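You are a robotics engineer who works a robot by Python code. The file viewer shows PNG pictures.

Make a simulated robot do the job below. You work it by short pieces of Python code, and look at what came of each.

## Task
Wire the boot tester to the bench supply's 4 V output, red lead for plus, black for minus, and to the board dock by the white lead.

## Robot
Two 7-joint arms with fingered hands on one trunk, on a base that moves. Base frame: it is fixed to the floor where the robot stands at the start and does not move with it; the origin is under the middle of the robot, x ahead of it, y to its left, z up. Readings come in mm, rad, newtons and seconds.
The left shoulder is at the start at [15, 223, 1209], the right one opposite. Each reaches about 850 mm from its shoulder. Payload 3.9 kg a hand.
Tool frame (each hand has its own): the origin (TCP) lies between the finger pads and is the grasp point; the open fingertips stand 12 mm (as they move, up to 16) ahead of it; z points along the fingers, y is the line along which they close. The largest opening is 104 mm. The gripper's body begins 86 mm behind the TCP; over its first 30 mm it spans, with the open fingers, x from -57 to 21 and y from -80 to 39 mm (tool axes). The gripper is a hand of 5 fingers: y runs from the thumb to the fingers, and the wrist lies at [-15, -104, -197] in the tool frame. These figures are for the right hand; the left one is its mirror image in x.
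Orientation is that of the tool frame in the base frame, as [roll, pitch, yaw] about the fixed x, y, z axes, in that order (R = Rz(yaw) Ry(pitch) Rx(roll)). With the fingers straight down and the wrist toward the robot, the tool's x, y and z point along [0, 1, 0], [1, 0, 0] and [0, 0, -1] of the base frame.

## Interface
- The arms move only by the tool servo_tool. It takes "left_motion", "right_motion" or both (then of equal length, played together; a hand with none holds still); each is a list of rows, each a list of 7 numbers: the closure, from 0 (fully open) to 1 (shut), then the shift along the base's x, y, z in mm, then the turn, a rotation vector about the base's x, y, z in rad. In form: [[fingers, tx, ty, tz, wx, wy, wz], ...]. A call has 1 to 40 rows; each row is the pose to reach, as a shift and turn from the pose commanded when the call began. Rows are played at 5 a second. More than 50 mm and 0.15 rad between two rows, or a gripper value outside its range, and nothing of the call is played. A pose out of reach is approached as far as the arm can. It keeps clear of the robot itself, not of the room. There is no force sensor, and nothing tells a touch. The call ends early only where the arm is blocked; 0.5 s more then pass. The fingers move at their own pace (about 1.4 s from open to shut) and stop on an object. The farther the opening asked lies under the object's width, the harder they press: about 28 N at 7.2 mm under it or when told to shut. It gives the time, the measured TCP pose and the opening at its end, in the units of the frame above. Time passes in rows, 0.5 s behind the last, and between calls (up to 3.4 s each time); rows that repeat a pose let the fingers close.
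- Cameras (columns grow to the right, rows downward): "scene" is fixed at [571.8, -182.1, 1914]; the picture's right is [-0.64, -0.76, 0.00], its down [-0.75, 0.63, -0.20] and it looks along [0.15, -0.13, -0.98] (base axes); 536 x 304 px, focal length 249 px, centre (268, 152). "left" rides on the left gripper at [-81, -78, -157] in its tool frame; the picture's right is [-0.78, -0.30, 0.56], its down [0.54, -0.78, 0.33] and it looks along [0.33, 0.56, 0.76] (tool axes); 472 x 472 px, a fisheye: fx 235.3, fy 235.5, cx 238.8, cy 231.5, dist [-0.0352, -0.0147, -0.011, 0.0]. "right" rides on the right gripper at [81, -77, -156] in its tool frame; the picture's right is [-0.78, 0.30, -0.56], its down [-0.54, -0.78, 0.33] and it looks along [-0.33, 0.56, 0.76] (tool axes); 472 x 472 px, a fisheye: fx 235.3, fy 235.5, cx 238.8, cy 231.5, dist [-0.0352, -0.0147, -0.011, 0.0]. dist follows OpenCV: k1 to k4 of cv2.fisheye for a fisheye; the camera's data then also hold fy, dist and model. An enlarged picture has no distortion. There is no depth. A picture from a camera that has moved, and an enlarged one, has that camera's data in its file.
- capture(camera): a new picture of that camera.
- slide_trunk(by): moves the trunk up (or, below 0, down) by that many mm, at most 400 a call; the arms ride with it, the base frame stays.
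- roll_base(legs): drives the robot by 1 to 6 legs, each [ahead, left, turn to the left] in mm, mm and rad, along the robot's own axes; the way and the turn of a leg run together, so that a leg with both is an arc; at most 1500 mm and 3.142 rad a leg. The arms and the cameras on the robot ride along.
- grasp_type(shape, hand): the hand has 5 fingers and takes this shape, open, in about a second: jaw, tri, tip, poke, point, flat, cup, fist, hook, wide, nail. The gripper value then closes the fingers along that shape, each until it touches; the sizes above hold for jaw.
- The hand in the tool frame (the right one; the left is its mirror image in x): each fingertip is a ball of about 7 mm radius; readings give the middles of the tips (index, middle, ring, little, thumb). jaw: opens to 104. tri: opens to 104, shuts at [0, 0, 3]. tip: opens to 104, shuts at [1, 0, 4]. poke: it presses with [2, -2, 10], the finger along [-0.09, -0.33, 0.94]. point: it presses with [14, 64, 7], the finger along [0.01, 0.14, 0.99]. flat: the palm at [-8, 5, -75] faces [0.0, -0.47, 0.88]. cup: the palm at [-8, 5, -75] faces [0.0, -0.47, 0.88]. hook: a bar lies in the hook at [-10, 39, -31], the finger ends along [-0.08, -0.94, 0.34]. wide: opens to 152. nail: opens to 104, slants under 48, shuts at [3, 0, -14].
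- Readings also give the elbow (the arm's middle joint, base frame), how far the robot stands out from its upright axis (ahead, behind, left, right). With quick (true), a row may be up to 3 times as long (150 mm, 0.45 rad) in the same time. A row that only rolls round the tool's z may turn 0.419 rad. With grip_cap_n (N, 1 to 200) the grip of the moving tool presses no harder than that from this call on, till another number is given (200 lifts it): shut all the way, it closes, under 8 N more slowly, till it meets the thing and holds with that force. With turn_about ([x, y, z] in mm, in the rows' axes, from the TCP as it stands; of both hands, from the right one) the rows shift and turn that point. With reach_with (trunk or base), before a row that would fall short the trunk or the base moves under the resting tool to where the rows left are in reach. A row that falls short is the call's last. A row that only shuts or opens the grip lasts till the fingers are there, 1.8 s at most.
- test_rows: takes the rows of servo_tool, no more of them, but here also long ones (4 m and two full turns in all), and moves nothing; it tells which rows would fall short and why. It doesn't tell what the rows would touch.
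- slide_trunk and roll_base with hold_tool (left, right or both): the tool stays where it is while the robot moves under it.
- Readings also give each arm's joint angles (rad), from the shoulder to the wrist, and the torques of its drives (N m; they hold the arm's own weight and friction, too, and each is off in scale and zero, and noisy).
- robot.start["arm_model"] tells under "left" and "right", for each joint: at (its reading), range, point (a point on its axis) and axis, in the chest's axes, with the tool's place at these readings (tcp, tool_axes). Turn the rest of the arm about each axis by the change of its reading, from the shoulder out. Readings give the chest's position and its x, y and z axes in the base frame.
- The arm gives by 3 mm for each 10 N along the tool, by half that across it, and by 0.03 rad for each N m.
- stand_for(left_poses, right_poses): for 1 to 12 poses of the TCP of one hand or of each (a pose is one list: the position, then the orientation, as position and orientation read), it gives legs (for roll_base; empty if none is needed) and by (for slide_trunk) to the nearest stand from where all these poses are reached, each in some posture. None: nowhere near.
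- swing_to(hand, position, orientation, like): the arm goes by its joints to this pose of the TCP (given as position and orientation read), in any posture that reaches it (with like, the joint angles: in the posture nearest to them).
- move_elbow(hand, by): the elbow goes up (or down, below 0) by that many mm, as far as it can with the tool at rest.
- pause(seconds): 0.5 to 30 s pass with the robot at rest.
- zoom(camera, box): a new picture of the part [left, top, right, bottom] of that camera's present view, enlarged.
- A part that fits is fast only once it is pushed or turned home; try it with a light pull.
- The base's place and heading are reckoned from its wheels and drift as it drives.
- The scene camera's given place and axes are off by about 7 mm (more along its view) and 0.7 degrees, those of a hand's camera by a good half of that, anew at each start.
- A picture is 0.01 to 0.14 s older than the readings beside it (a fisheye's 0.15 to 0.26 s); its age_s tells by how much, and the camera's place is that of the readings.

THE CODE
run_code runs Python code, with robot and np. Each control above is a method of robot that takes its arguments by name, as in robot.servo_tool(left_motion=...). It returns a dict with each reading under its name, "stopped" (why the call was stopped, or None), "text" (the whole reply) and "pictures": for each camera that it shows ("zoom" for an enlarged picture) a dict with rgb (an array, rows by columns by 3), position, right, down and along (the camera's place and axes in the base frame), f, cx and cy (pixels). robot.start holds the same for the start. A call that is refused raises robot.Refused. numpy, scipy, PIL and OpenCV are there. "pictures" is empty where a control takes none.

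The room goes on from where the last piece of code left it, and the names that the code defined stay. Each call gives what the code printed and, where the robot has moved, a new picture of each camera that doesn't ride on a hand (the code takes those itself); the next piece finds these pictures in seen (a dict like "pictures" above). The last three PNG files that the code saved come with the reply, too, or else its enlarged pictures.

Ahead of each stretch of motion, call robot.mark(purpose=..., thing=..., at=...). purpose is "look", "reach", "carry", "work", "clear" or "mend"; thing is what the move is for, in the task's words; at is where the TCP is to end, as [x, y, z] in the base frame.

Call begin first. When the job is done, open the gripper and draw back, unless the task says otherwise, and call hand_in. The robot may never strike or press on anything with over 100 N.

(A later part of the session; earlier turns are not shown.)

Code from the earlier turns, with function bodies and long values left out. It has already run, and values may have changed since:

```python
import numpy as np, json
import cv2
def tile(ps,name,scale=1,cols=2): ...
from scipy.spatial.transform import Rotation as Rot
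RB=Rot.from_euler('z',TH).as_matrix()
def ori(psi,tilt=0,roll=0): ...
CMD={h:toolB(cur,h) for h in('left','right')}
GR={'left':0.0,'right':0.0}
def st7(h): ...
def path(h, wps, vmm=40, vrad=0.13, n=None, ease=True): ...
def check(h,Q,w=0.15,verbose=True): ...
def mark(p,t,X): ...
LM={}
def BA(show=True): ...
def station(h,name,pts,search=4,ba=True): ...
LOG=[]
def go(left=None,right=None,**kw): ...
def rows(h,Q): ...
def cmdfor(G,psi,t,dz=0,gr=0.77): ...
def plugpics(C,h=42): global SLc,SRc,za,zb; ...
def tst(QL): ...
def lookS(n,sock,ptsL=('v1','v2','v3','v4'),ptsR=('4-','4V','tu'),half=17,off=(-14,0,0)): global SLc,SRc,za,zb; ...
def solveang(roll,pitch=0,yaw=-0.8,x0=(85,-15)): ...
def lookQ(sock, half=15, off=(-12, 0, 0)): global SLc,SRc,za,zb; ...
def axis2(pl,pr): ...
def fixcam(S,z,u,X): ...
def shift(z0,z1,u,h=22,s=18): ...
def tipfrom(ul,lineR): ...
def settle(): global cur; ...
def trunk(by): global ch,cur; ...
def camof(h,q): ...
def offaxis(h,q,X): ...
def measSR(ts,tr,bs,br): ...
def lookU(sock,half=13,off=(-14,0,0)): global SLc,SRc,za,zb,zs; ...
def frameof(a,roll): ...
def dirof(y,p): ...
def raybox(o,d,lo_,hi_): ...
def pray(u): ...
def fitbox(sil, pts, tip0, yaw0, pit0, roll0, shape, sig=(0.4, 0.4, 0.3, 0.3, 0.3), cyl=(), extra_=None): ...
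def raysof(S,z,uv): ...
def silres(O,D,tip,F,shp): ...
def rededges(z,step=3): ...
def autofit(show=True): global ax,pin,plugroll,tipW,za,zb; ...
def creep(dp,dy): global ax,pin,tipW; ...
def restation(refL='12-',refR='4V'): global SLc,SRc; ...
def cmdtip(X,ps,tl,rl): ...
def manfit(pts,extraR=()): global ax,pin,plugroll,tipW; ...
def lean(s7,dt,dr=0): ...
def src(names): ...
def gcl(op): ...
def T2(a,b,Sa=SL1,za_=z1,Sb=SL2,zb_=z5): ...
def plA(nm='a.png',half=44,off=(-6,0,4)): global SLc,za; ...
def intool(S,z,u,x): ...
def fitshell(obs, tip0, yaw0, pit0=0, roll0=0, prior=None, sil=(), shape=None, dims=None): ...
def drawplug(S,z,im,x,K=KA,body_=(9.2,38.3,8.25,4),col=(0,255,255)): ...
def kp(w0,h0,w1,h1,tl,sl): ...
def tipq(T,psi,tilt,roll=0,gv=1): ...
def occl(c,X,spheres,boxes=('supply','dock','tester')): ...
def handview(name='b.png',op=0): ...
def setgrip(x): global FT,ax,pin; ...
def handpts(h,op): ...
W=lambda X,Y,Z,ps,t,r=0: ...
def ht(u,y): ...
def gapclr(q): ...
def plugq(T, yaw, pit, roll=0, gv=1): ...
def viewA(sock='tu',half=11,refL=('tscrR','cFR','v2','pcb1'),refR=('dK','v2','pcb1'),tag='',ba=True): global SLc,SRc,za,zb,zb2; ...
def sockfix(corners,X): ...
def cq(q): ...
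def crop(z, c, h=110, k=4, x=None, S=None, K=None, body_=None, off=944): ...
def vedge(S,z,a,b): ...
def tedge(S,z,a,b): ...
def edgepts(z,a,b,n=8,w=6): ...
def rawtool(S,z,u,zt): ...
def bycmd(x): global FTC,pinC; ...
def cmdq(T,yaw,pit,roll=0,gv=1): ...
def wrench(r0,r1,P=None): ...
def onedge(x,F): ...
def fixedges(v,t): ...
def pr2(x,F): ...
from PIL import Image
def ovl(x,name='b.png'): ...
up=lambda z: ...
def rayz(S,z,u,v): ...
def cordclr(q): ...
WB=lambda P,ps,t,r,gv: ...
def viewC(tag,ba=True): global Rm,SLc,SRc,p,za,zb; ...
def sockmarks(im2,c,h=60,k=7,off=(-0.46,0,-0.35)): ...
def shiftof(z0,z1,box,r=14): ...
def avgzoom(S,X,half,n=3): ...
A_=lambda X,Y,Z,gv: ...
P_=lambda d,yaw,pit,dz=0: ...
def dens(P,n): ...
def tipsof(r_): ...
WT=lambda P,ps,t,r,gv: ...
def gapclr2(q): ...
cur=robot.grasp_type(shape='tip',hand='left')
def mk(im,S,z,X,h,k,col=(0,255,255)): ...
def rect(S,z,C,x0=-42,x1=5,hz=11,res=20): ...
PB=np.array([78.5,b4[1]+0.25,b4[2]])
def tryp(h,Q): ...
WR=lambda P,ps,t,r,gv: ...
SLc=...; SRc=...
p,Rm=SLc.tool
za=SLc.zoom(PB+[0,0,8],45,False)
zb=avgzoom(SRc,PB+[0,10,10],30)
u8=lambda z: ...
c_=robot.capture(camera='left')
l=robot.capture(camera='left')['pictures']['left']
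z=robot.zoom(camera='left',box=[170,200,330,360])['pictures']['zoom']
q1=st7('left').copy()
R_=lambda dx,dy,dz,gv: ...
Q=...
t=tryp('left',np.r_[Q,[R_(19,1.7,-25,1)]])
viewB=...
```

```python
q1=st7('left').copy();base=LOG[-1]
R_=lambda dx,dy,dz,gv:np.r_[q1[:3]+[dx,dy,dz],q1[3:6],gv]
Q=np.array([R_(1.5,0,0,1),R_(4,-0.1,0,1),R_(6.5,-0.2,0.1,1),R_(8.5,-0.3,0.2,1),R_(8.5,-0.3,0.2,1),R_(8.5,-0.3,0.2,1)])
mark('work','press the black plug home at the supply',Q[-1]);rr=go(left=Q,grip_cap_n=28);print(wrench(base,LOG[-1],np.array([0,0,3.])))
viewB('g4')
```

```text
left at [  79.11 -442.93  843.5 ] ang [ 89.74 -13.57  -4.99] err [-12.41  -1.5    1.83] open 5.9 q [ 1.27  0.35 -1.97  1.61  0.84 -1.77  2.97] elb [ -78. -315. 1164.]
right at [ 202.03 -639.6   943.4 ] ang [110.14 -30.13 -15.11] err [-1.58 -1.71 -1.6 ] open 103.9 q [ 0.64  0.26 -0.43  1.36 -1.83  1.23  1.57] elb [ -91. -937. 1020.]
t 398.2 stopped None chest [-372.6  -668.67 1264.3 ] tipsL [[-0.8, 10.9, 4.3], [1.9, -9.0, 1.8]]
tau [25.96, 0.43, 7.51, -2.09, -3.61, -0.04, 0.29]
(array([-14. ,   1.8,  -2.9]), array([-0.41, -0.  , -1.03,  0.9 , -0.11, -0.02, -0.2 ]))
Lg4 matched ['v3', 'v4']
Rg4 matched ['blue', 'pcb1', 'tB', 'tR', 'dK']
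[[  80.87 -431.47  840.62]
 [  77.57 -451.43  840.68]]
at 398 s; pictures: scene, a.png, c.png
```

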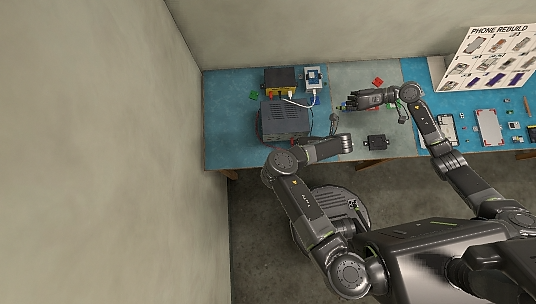

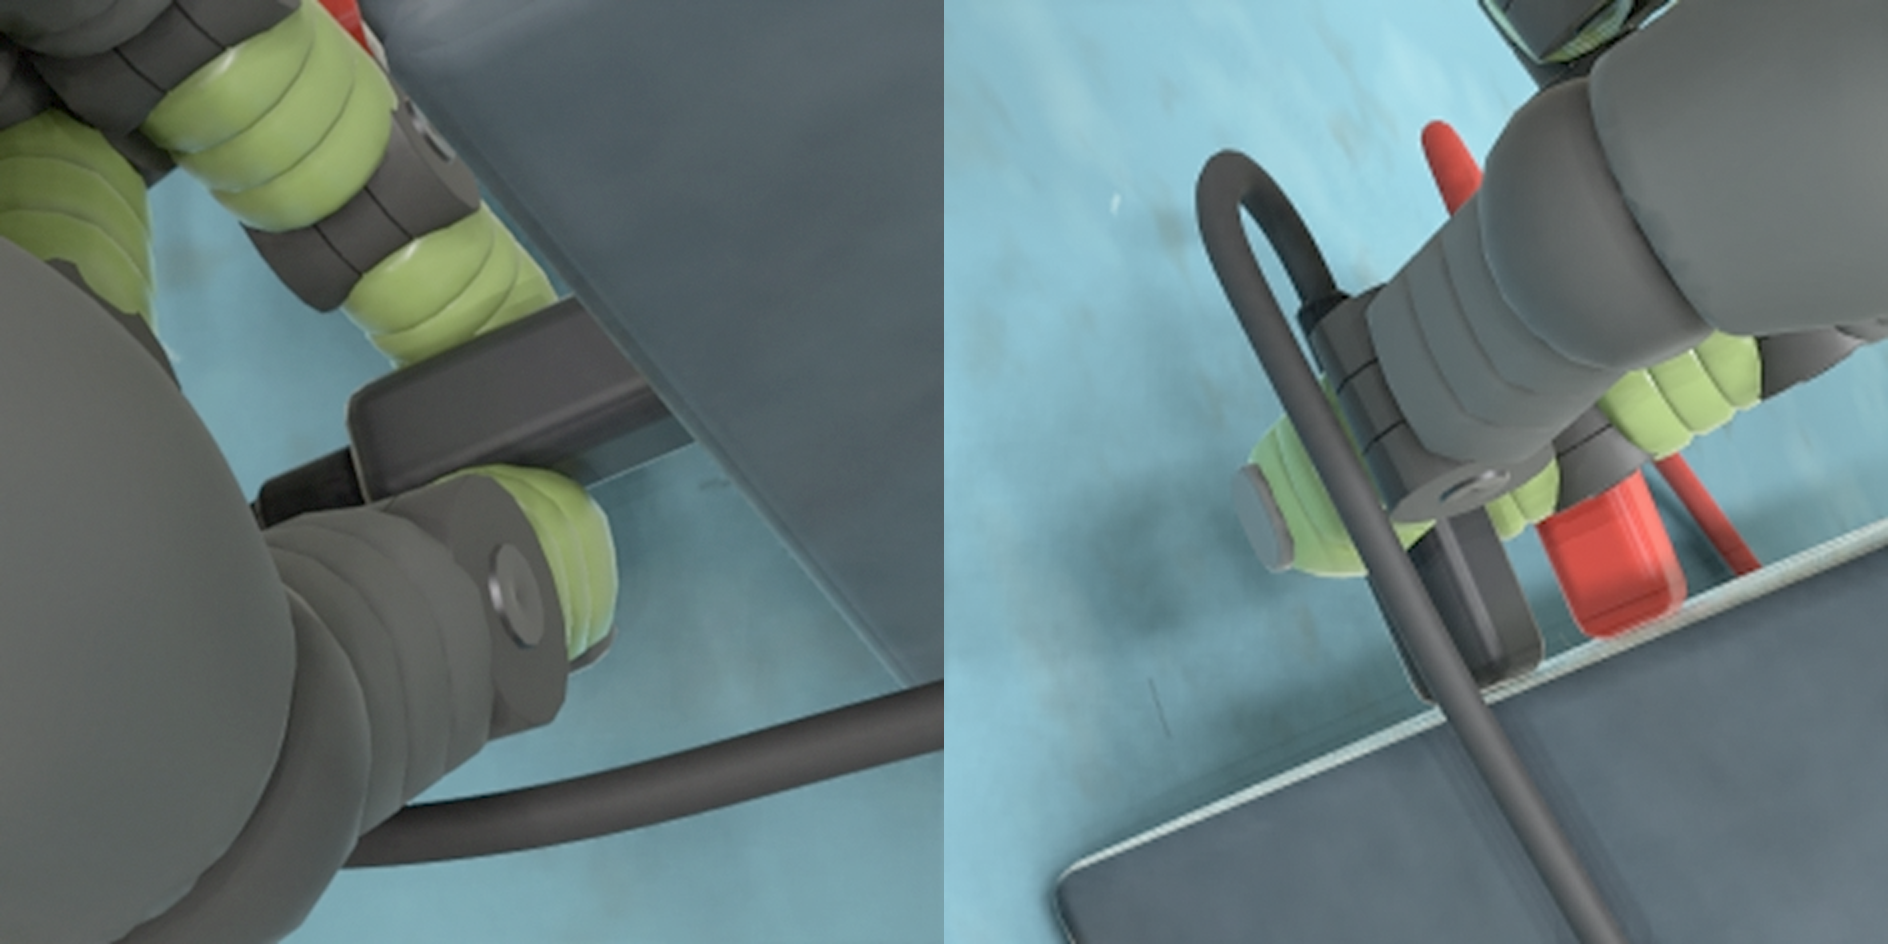

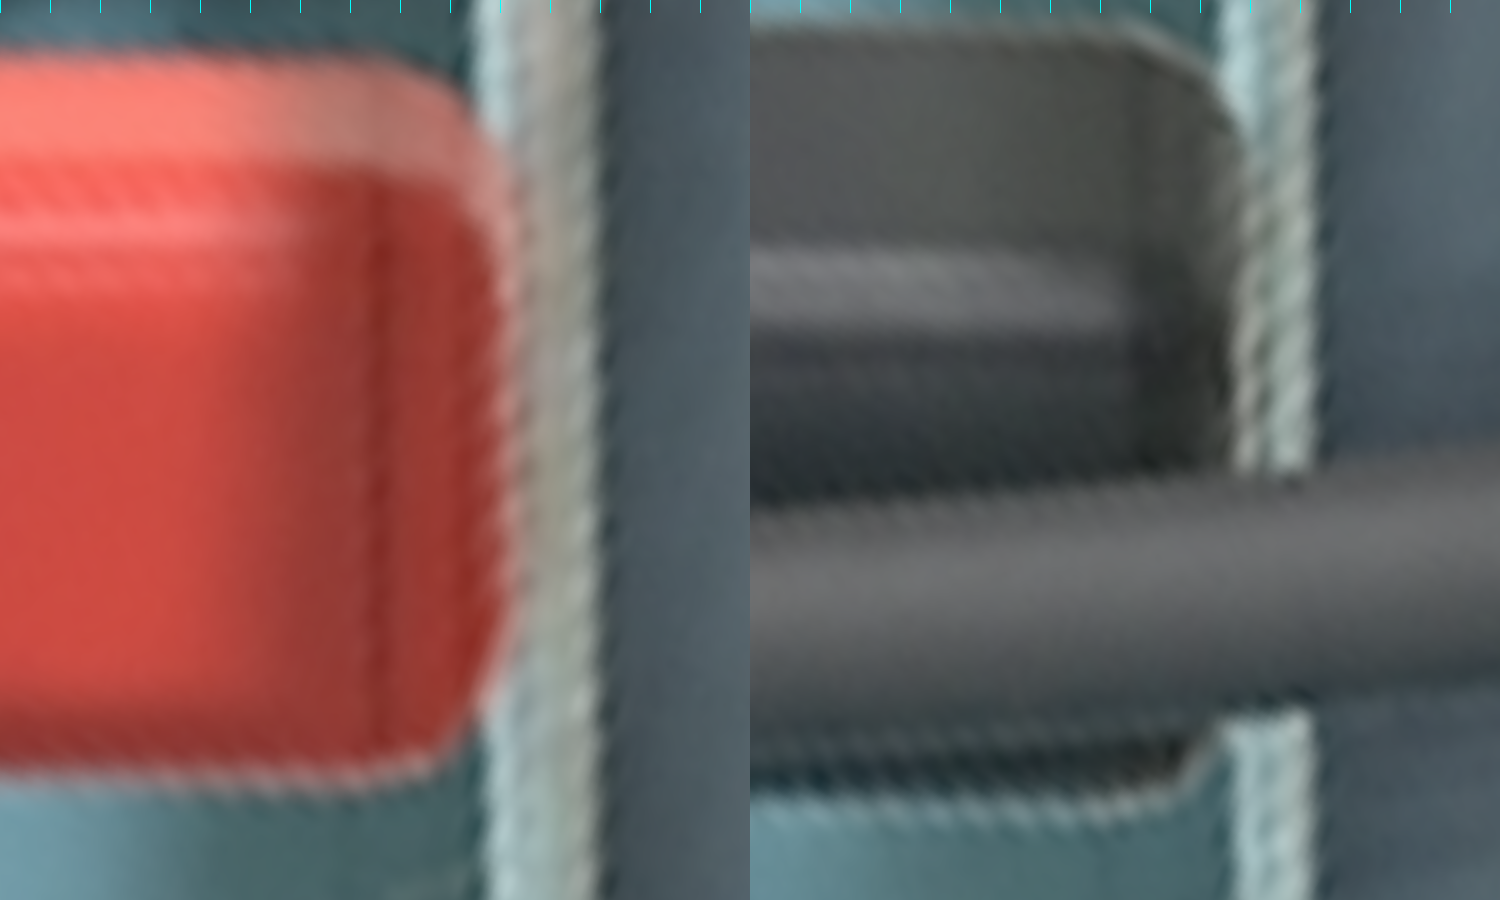

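```python
print(st7('left'), st7('right'))
viewB('g5')
print(wrench(base,LOG[-1],np.array([0,0,3.])))
```

```text
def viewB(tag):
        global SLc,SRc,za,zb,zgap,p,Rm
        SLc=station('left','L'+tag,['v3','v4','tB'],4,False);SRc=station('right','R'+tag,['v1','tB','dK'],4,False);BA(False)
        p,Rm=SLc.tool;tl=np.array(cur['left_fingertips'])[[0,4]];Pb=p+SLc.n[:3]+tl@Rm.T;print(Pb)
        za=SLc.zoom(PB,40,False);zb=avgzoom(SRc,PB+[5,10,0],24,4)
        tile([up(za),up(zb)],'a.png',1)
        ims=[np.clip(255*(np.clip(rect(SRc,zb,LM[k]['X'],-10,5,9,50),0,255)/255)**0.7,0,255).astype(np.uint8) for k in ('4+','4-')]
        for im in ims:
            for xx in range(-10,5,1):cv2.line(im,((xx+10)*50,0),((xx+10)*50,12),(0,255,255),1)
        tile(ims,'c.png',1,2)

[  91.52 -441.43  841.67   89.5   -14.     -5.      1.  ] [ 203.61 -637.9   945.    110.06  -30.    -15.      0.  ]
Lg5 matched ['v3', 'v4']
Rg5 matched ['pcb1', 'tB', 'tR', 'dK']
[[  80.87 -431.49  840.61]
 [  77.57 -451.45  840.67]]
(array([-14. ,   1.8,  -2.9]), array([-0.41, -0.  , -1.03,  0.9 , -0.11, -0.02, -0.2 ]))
at 398 s; pictures: a.png, c.png
```

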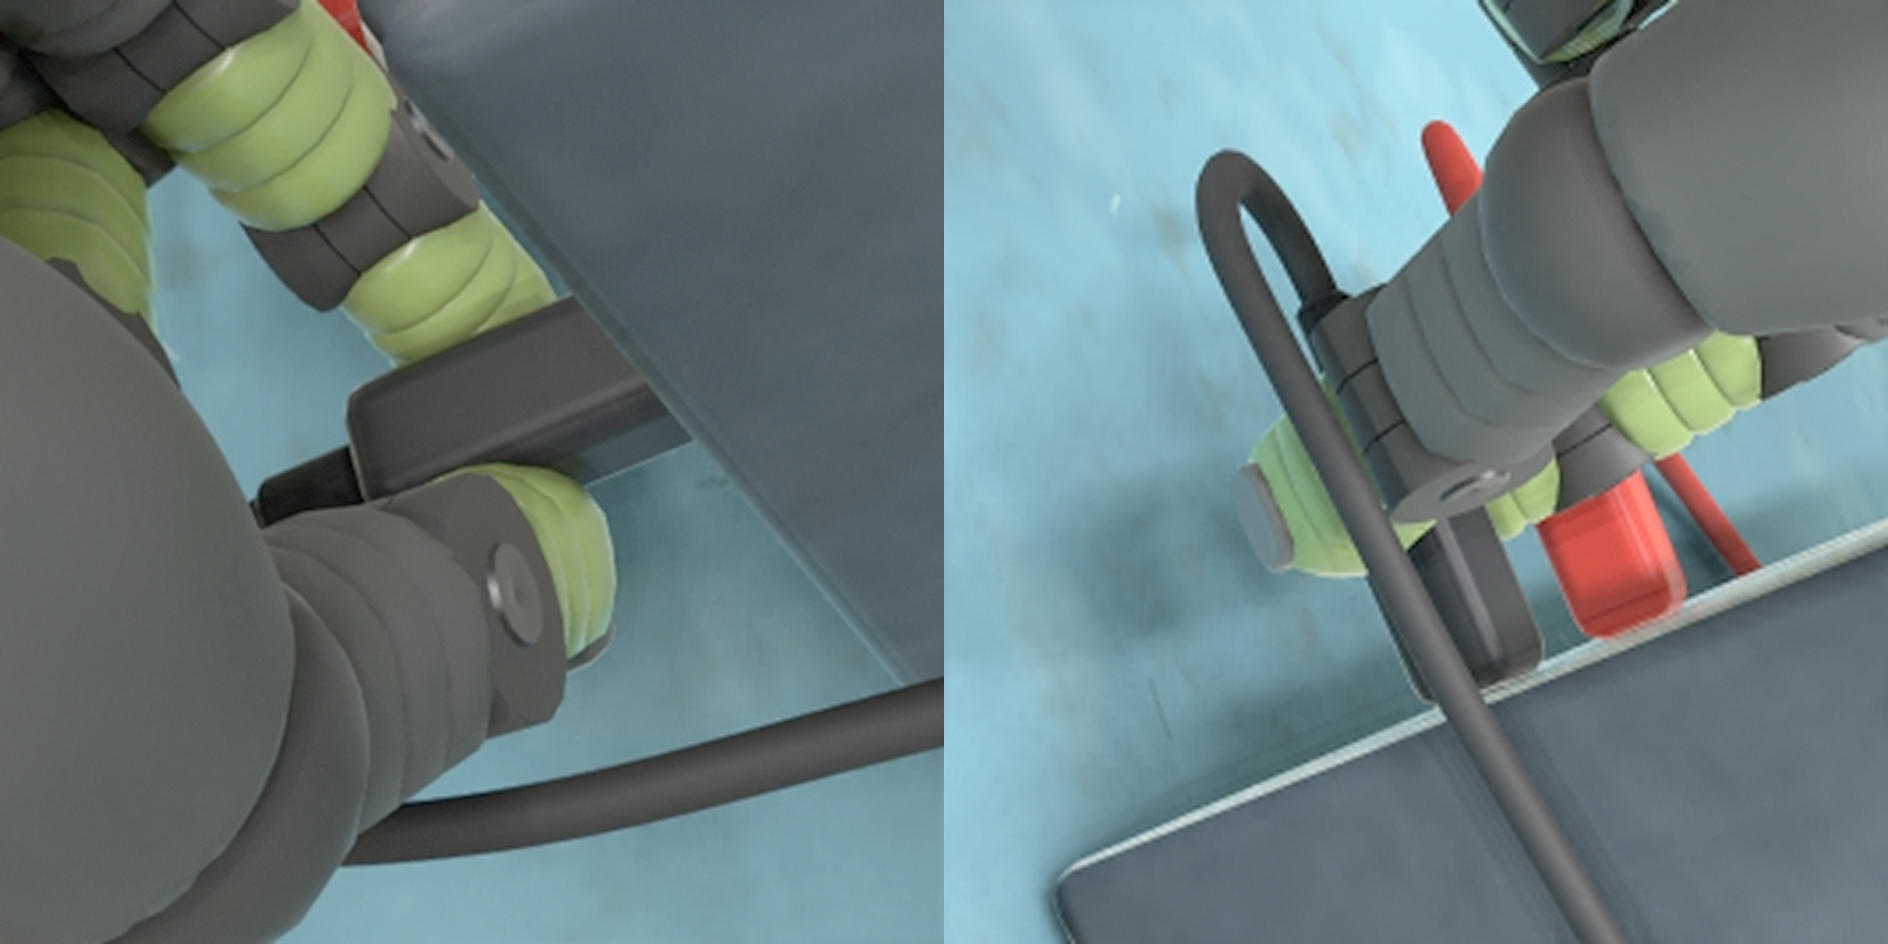

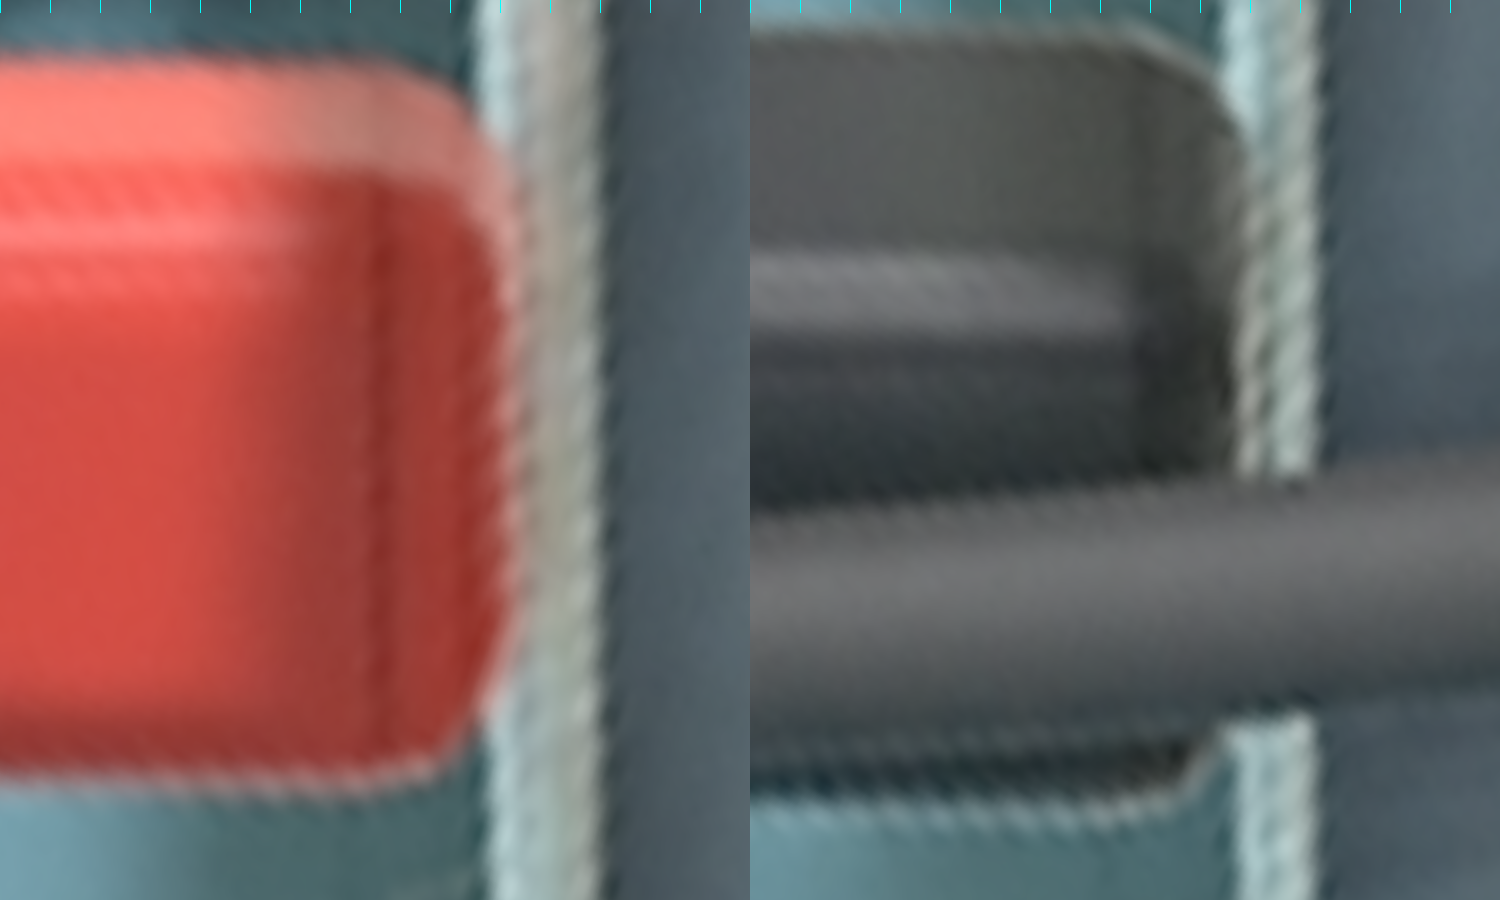

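```python
c_old=np.array(Image.open('c.png')) if 'Image' in globals() else cv2.imread('c.png')[:,:,::-1]
q=st7('left').copy()
q1=q.copy();q1[0]+=1.3
q2=q.copy();q2[0]+=2.5
mark('work','black lead: plug home in the supply 4 V minus',q2[:3])
r=go(left=np.array([q1,q2,q2]))
print(r['stopped'])
viewB('g6')
print(wrench(base,LOG[-1],np.array([0,0,3.])))
```

```text
left at [  79.67 -443.01  843.3 ] ang [ 89.82 -13.58  -5.1 ] err [-14.35  -1.58   1.63] open 5.9 q [ 1.27  0.35 -1.97  1.61  0.84 -1.77  2.97] elb [ -76. -314. 1166.]
right at [ 202.16 -638.76  943.2 ] ang [110.16 -30.19 -15.1 ] err [-1.45 -0.87 -1.8 ] open 103.9 q [ 0.64  0.26 -0.43  1.36 -1.83  1.23  1.57] elb [ -91. -937. 1020.]
t 398.9 stopped None chest [-373.66 -669.58 1264.2 ] tipsL [[-1.1, 9.5, 3.1], [1.9, -9.0, 1.8]]
tau [25.66, 0.01, 8.02, -2.83, -4.28, 0.32, 0.27]
None
Lg6 matched ['v3', 'v4']
Rg6 matched ['v4', 'blue', 'pcb1', 'tB', 'tR', 'dK']
[[  81.75 -433.29  841.64]
 [  78.47 -451.76  840.56]]
(array([-17.6,   1.8,  -1.3]), array([-1.54, -0.39, -0.87,  0.91, -0.15, -0.04, -0.3 ]))
at 399 s; pictures: scene, a.png, c.png
```

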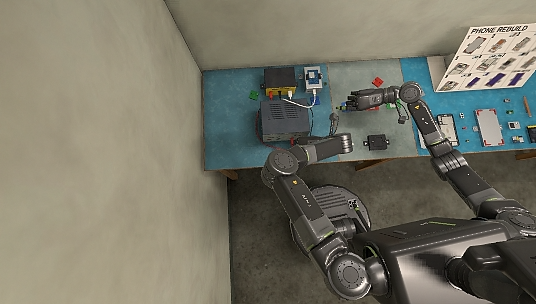

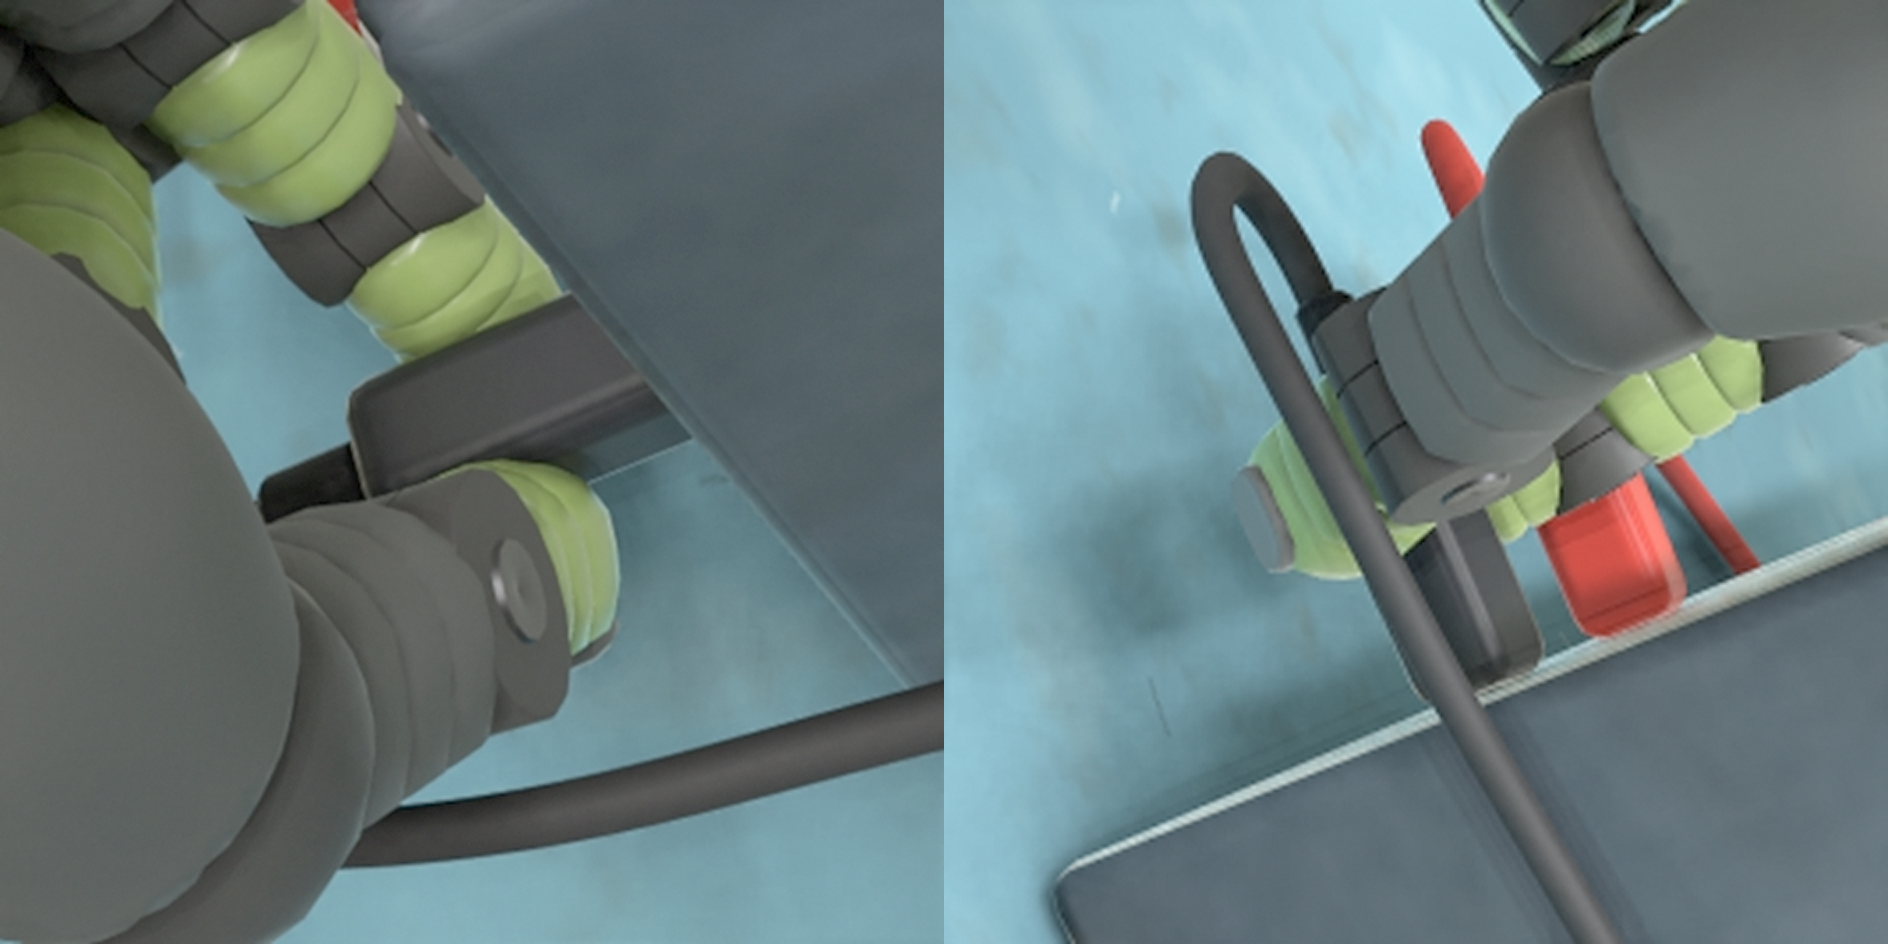

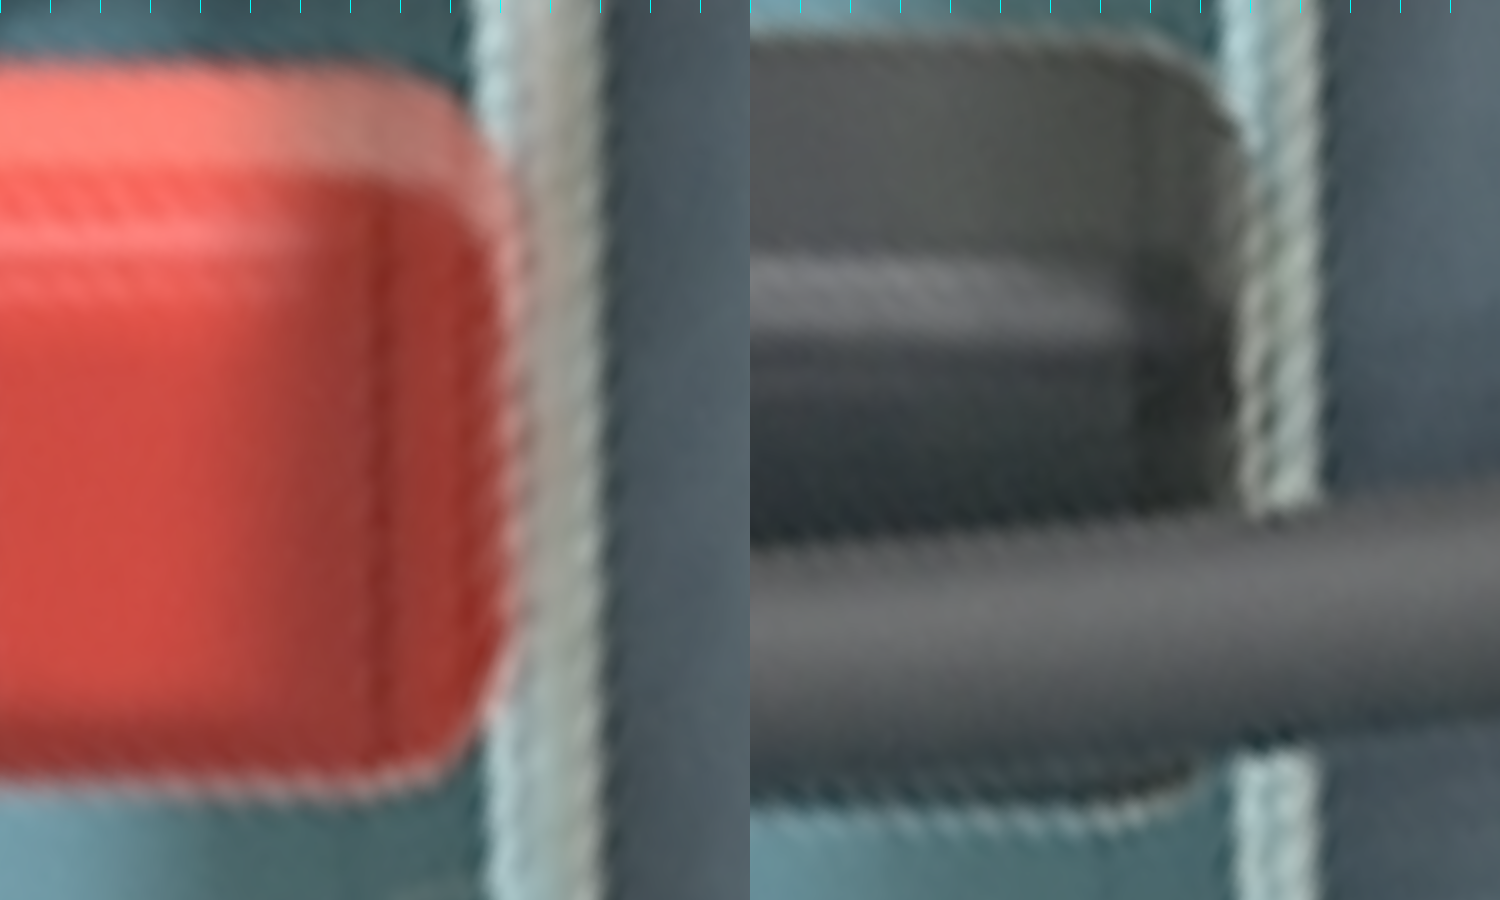

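```python
q=st7('left').copy()
rows=[]
for dx,c in ((-4,1),(-8,1),(-8.5,1)):
    a=q.copy();a[0]+=dx;a[6]=c;rows.append(a)
a=q.copy();a[0]-=8.5;a[6]=0.77;rows.append(a.copy())
a[0]-=1.5
for dz in (4,14,28):
    b=a.copy();b[2]+=dz;rows.append(b)
rows.append(rows[-1].copy())
rows=np.array(rows)
print(tryp('left',rows))
mark('clear','black lead: let go of the plug',rows[-1][:3])
r=go(left=rows)
print(r['stopped'])
viewB('g7')
```

```text
Traceback (most recent call last):
  File "code323", line 11, in <module>
    print(tryp('left',rows))
          ~~~~^^^^^^^^^^^^^
  File "code310", line 2, in tryp
    t=robot.test_rows(**{h+'_motion':rows(h,Q)})['text'].split('\n')[0];return t[:110]
                                     ~~~~^^^^^
TypeError: 'numpy.ndarray' object is not callable
at 399 s; pictures: none, as the robot has not moved
```

```python
import linecache,re
QQ=rows.copy()
hits=[]
for k in list(linecache.cache.keys()):
    if str(k).startswith('code'):
        src=''.join(linecache.cache[k][2])
        if re.search(r'def rows\(',src) and 'linecache' not in src: hits.append((k,src))
print([h[0] for h in hits])
for k,src in hits:
    i=src.index('def rows(');print(k);print(src[i:i+900]);print('-----')
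```

```text
['code17', 'code118']
code17
B
-----
code118
    print(robot.test_rows
-----
at 399 s; pictures: none, as the robot has not moved
```

```python
def rows(h,Q):
    p0,Rm0=CMD[h];out=[];prev=np.zeros(3)
    for q in Q:
        v=RB@Rot.from_matrix(ori(*q[3:6])@Rm0.T).as_rotvec();n=np.linalg.norm(v)
        if n>1e-6:
            c=[v*(1+2*np.pi*k/n) for k in(-1,0,1)];v=min(c,key=lambda a:np.linalg.norm(a-prev))
        prev=v
        out.append([float(np.clip(q[6],0,1))]+[float(a) for a in RB@(q[:3]-p0)]+[float(a) for a in v])
    return out
print(np.round(QQ,2));print(np.round(rows('left',QQ),2))
tt_=tryp('left',QQ);print(tt_)
```

```text
[[  90.02 -441.43  841.67   89.5   -14.     -5.      1.  ]
 [  86.02 -441.43  841.67   89.5   -14.     -5.      1.  ]
 [  85.52 -441.43  841.67   89.5   -14.     -5.      1.  ]
 [  85.52 -441.43  841.67   89.5   -14.     -5.      0.77]
 [  84.02 -441.43  845.67   89.5   -14.     -5.      0.77]
 [  84.02 -441.43  855.67   89.5   -14.     -5.      0.77]
 [  84.02 -441.43  869.67   89.5   -14.     -5.      0.77]
 [  84.02 -441.43  869.67   89.5   -14.     -5.      0.77]]
[[ 1.   -3.21  2.38  0.   -0.   -0.   -0.  ]
 [ 1.   -6.43  4.76  0.   -0.   -0.   -0.  ]
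 [ 1.   -6.83  5.06  0.   -0.   -0.   -0.  ]
 [ 0.77 -6.83  5.06  0.   -0.   -0.   -0.  ]
 [ 0.77 -8.03  5.96  4.   -0.   -0.   -0.  ]
 [ 0.77 -8.03  5.96 14.   -0.   -0.   -0.  ]
 [ 0.77 -8.03  5.96 28.   -0.   -0.   -0.  ]
 [ 0.77 -8.03  5.96 28.   -0.   -0.   -0.  ]]
every row is in reach
at 399 s; pictures: scene
```

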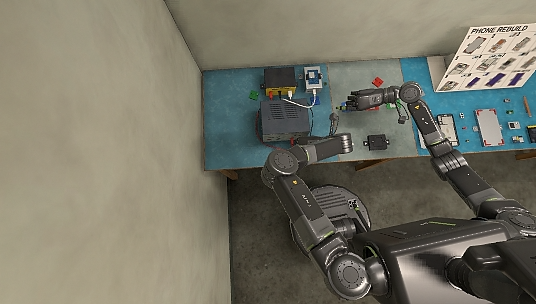

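```python
mark('clear','black lead: let go of the plug',QQ[-1][:3])
r=go(left=QQ)
print(r['stopped'])
viewB('g7')
```

```text
left at [  78.93 -443.68  873.  ] ang [ 89.66 -14.15  -4.92] err [-5.1  -2.26  3.33] open 25.0 q [ 1.32  0.38 -1.95  1.7   0.86 -1.82  2.99] elb [ -73. -300. 1182.]
right at [ 203.6  -641.05  941.4 ] ang [110.   -29.99 -14.93] err [-0.01 -3.16 -3.6 ] open 103.9 q [ 0.63  0.26 -0.43  1.36 -1.83  1.23  1.56] elb [ -94. -939. 1022.]
t 401.7 stopped None chest [-369.49 -670.85 1266.  ] tipsL [[-0.2, 20.0, 4.0], [0.4, -20.7, 3.3]]
tau [19.91, 1.78, 5.24, -0.38, -0.33, -0.95, -0.07]
None
Lg7 matched ['v3', 'v4', 'tB', 'tR', 'tscrR', 'cFL']
Rg7 matched ['v1', 'v3', 'v4', 'blue', 'pcb1', 'tB', 'tR', 'dK']
[[  80.18 -422.72  871.11]
 [  79.19 -463.31  868.15]]
at 402 s; pictures: scene, a.png, c.png
```

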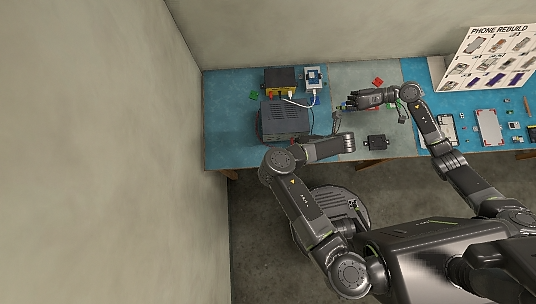

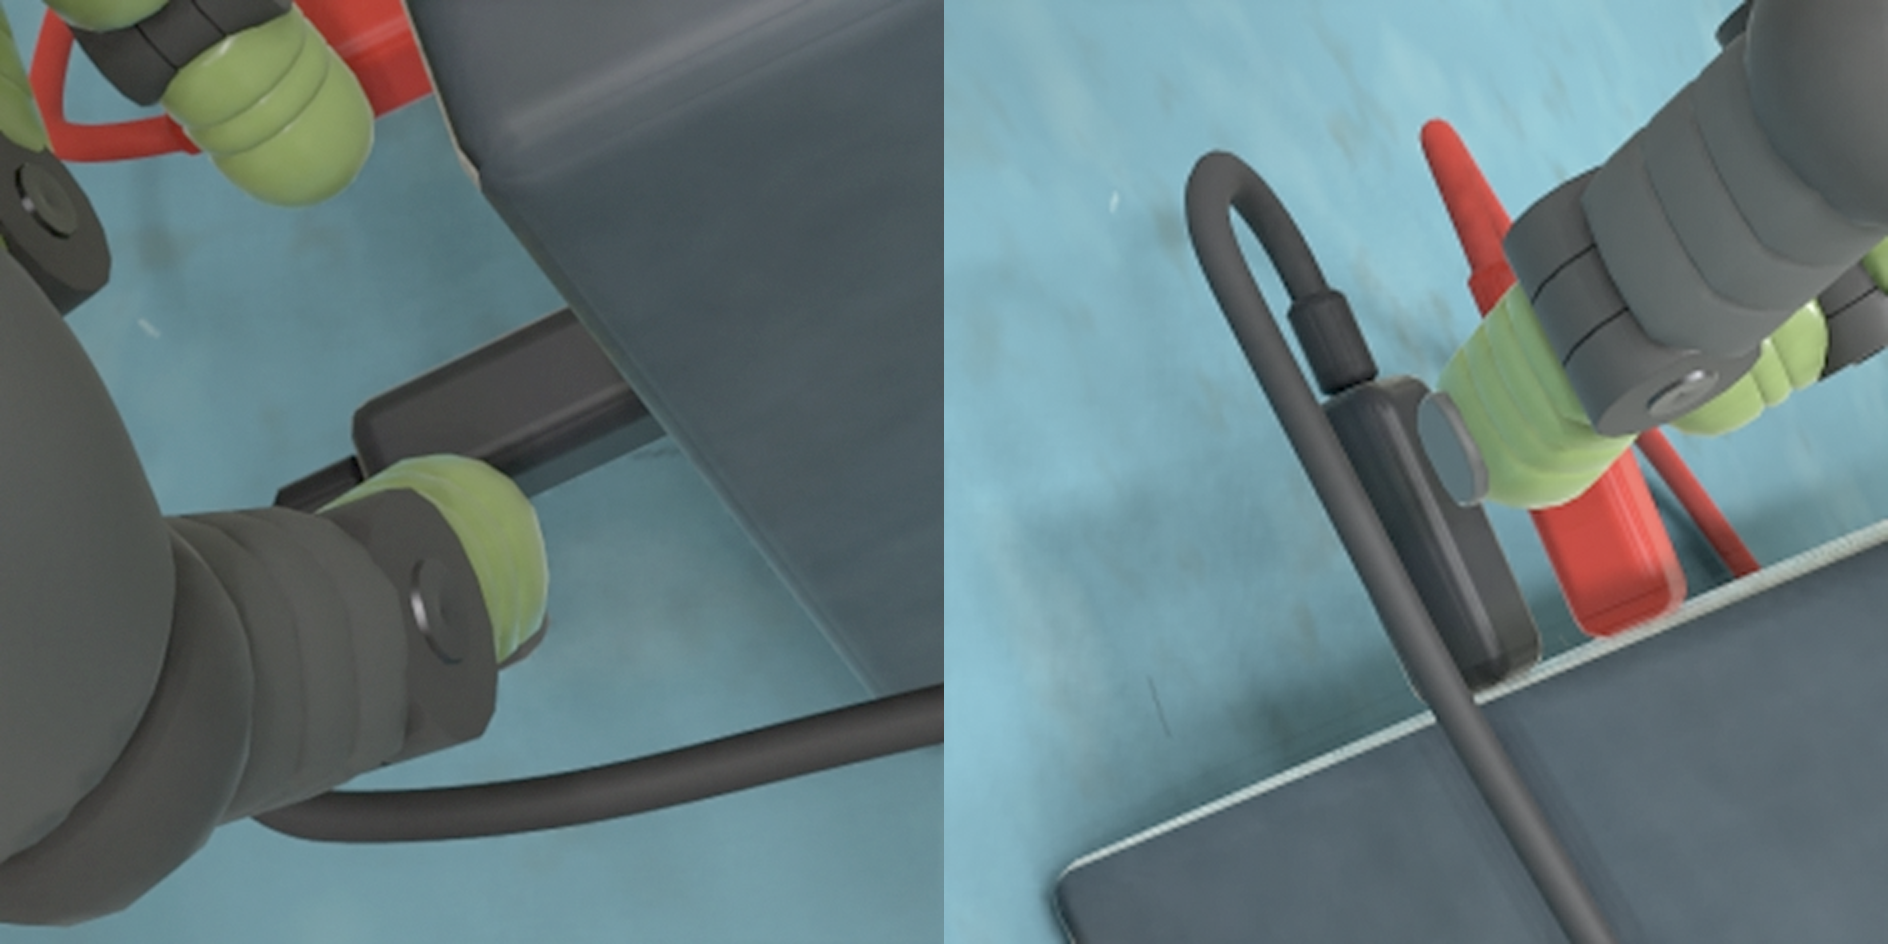

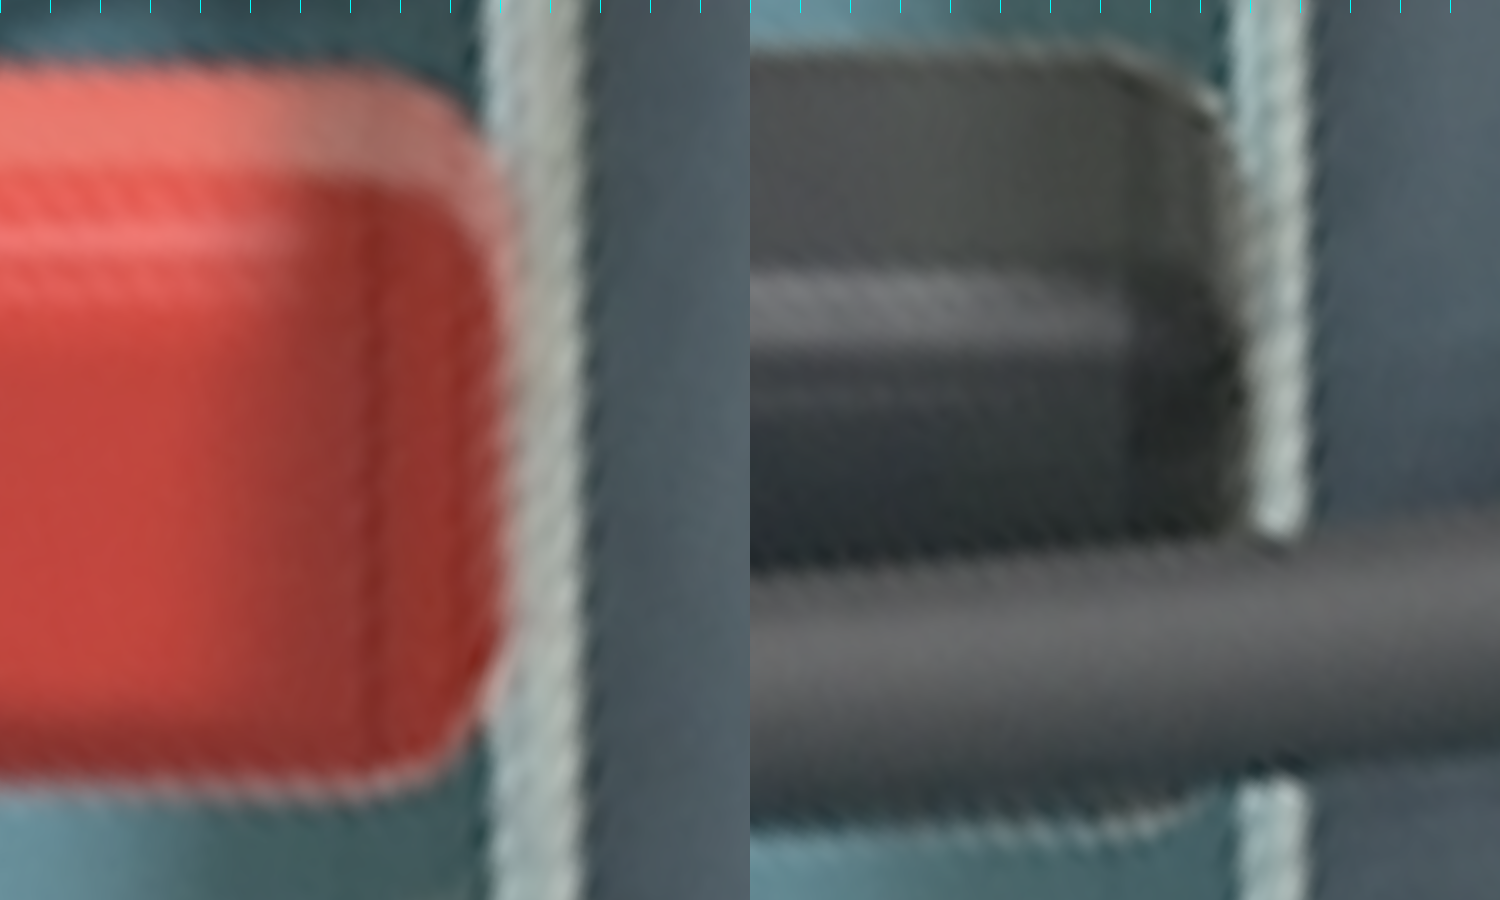

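```python
W=[[76,-440,910,88,-14,-5,0.77],[55,-425,970,80,-12,-3,0.5],[20,-385,1030,65,-8,0,0.0]]
Qw=path('left',W)
print(np.round(Qw,1))
check('left',Qw)
print(tryp('left',Qw))
```

```text
[[  81.2 -441.2  886.1   89.1  -14.    -5.     0.8]
 [  74.2 -439.4  916.8   87.5  -14.    -5.     0.8]
 [  64.5 -433.1  946.6   84.   -13.1   -4.1    0.6]
 [  56.3 -426.2  967.    80.5  -12.1   -3.1    0.5]
 [  46.9 -417.5  987.3   76.7  -11.1   -2.3    0.4]
 [  37.6 -407.7 1005.5   72.8  -10.1   -1.5    0.3]
 [  28.6 -396.9 1020.2   68.9   -9.1   -0.7    0.1]
 [  22.5 -388.7 1027.6   66.2   -8.3   -0.2    0. ]
 [  20.  -385.  1030.    65.    -8.     0.    -0. ]]
left 9 rows ikerr 2.5 q [ 1.63  0.87 -1.8   2.29  0.96 -1.82  2.46] elbow [-162. -180. 1275.] {'supply': (12, 'itip', 0), 'redS': (33, 'itip', 0)}
every row is in reach
at 402 s; pictures: scene
```

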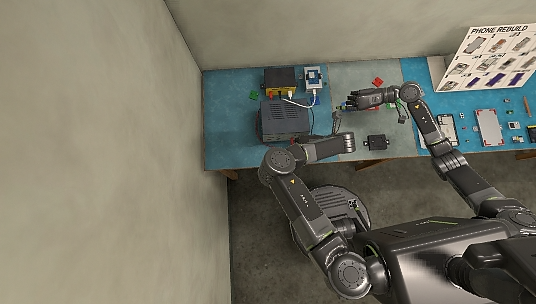

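```python
mark('clear','left hand clear of the supply and the leads',Qw[-1][:3])
r=go(left=Qw)
print(r['stopped'])
a=robot.capture(camera='left')['pictures']['left']['rgb'];b=robot.capture(camera='right')['pictures']['right']['rgb']
tile([up(a) if False else cv2.resize(a,None,fx=2,fy=2,interpolation=cv2.INTER_CUBIC),cv2.resize(b,None,fx=2,fy=2,interpolation=cv2.INTER_CUBIC)],'a.png',1)
z=robot.zoom(camera='scene',box=[235,55,345,165])['pictures']['zoom']['rgb']
print(z.shape)
cv2.imwrite('b.png',cv2.resize(z,None,fx=2.5,fy=2.5,interpolation=cv2.INTER_CUBIC)[:,:,::-1])
```

```text
left at [  15.81 -388.78 1031.5 ] ang [64.9  -8.25  0.2 ] err [-4.19 -3.78  1.5 ] open 91.1 q [ 1.68  0.86 -1.85  2.3   0.98 -1.8   2.5 ] elb [-161. -185. 1286.]
right at [ 203.75 -640.57  941.6 ] ang [110.   -29.99 -14.93] err [ 0.14 -2.68 -3.4 ] open 103.9 q [ 0.63  0.26 -0.43  1.36 -1.83  1.23  1.56] elb [ -94. -939. 1022.]
t 404.1 stopped None chest [-368.88 -669.65 1267.7 ] tipsL [[1.1, 57.7, 2.5], [0.1, -58.8, 1.0]]
tau [15.16, 0.54, 5.72, -1.16, -0.52, -0.71, -0.05]
None
(304, 536, 3)
at 405 s; pictures: scene, a.png, b.png
```

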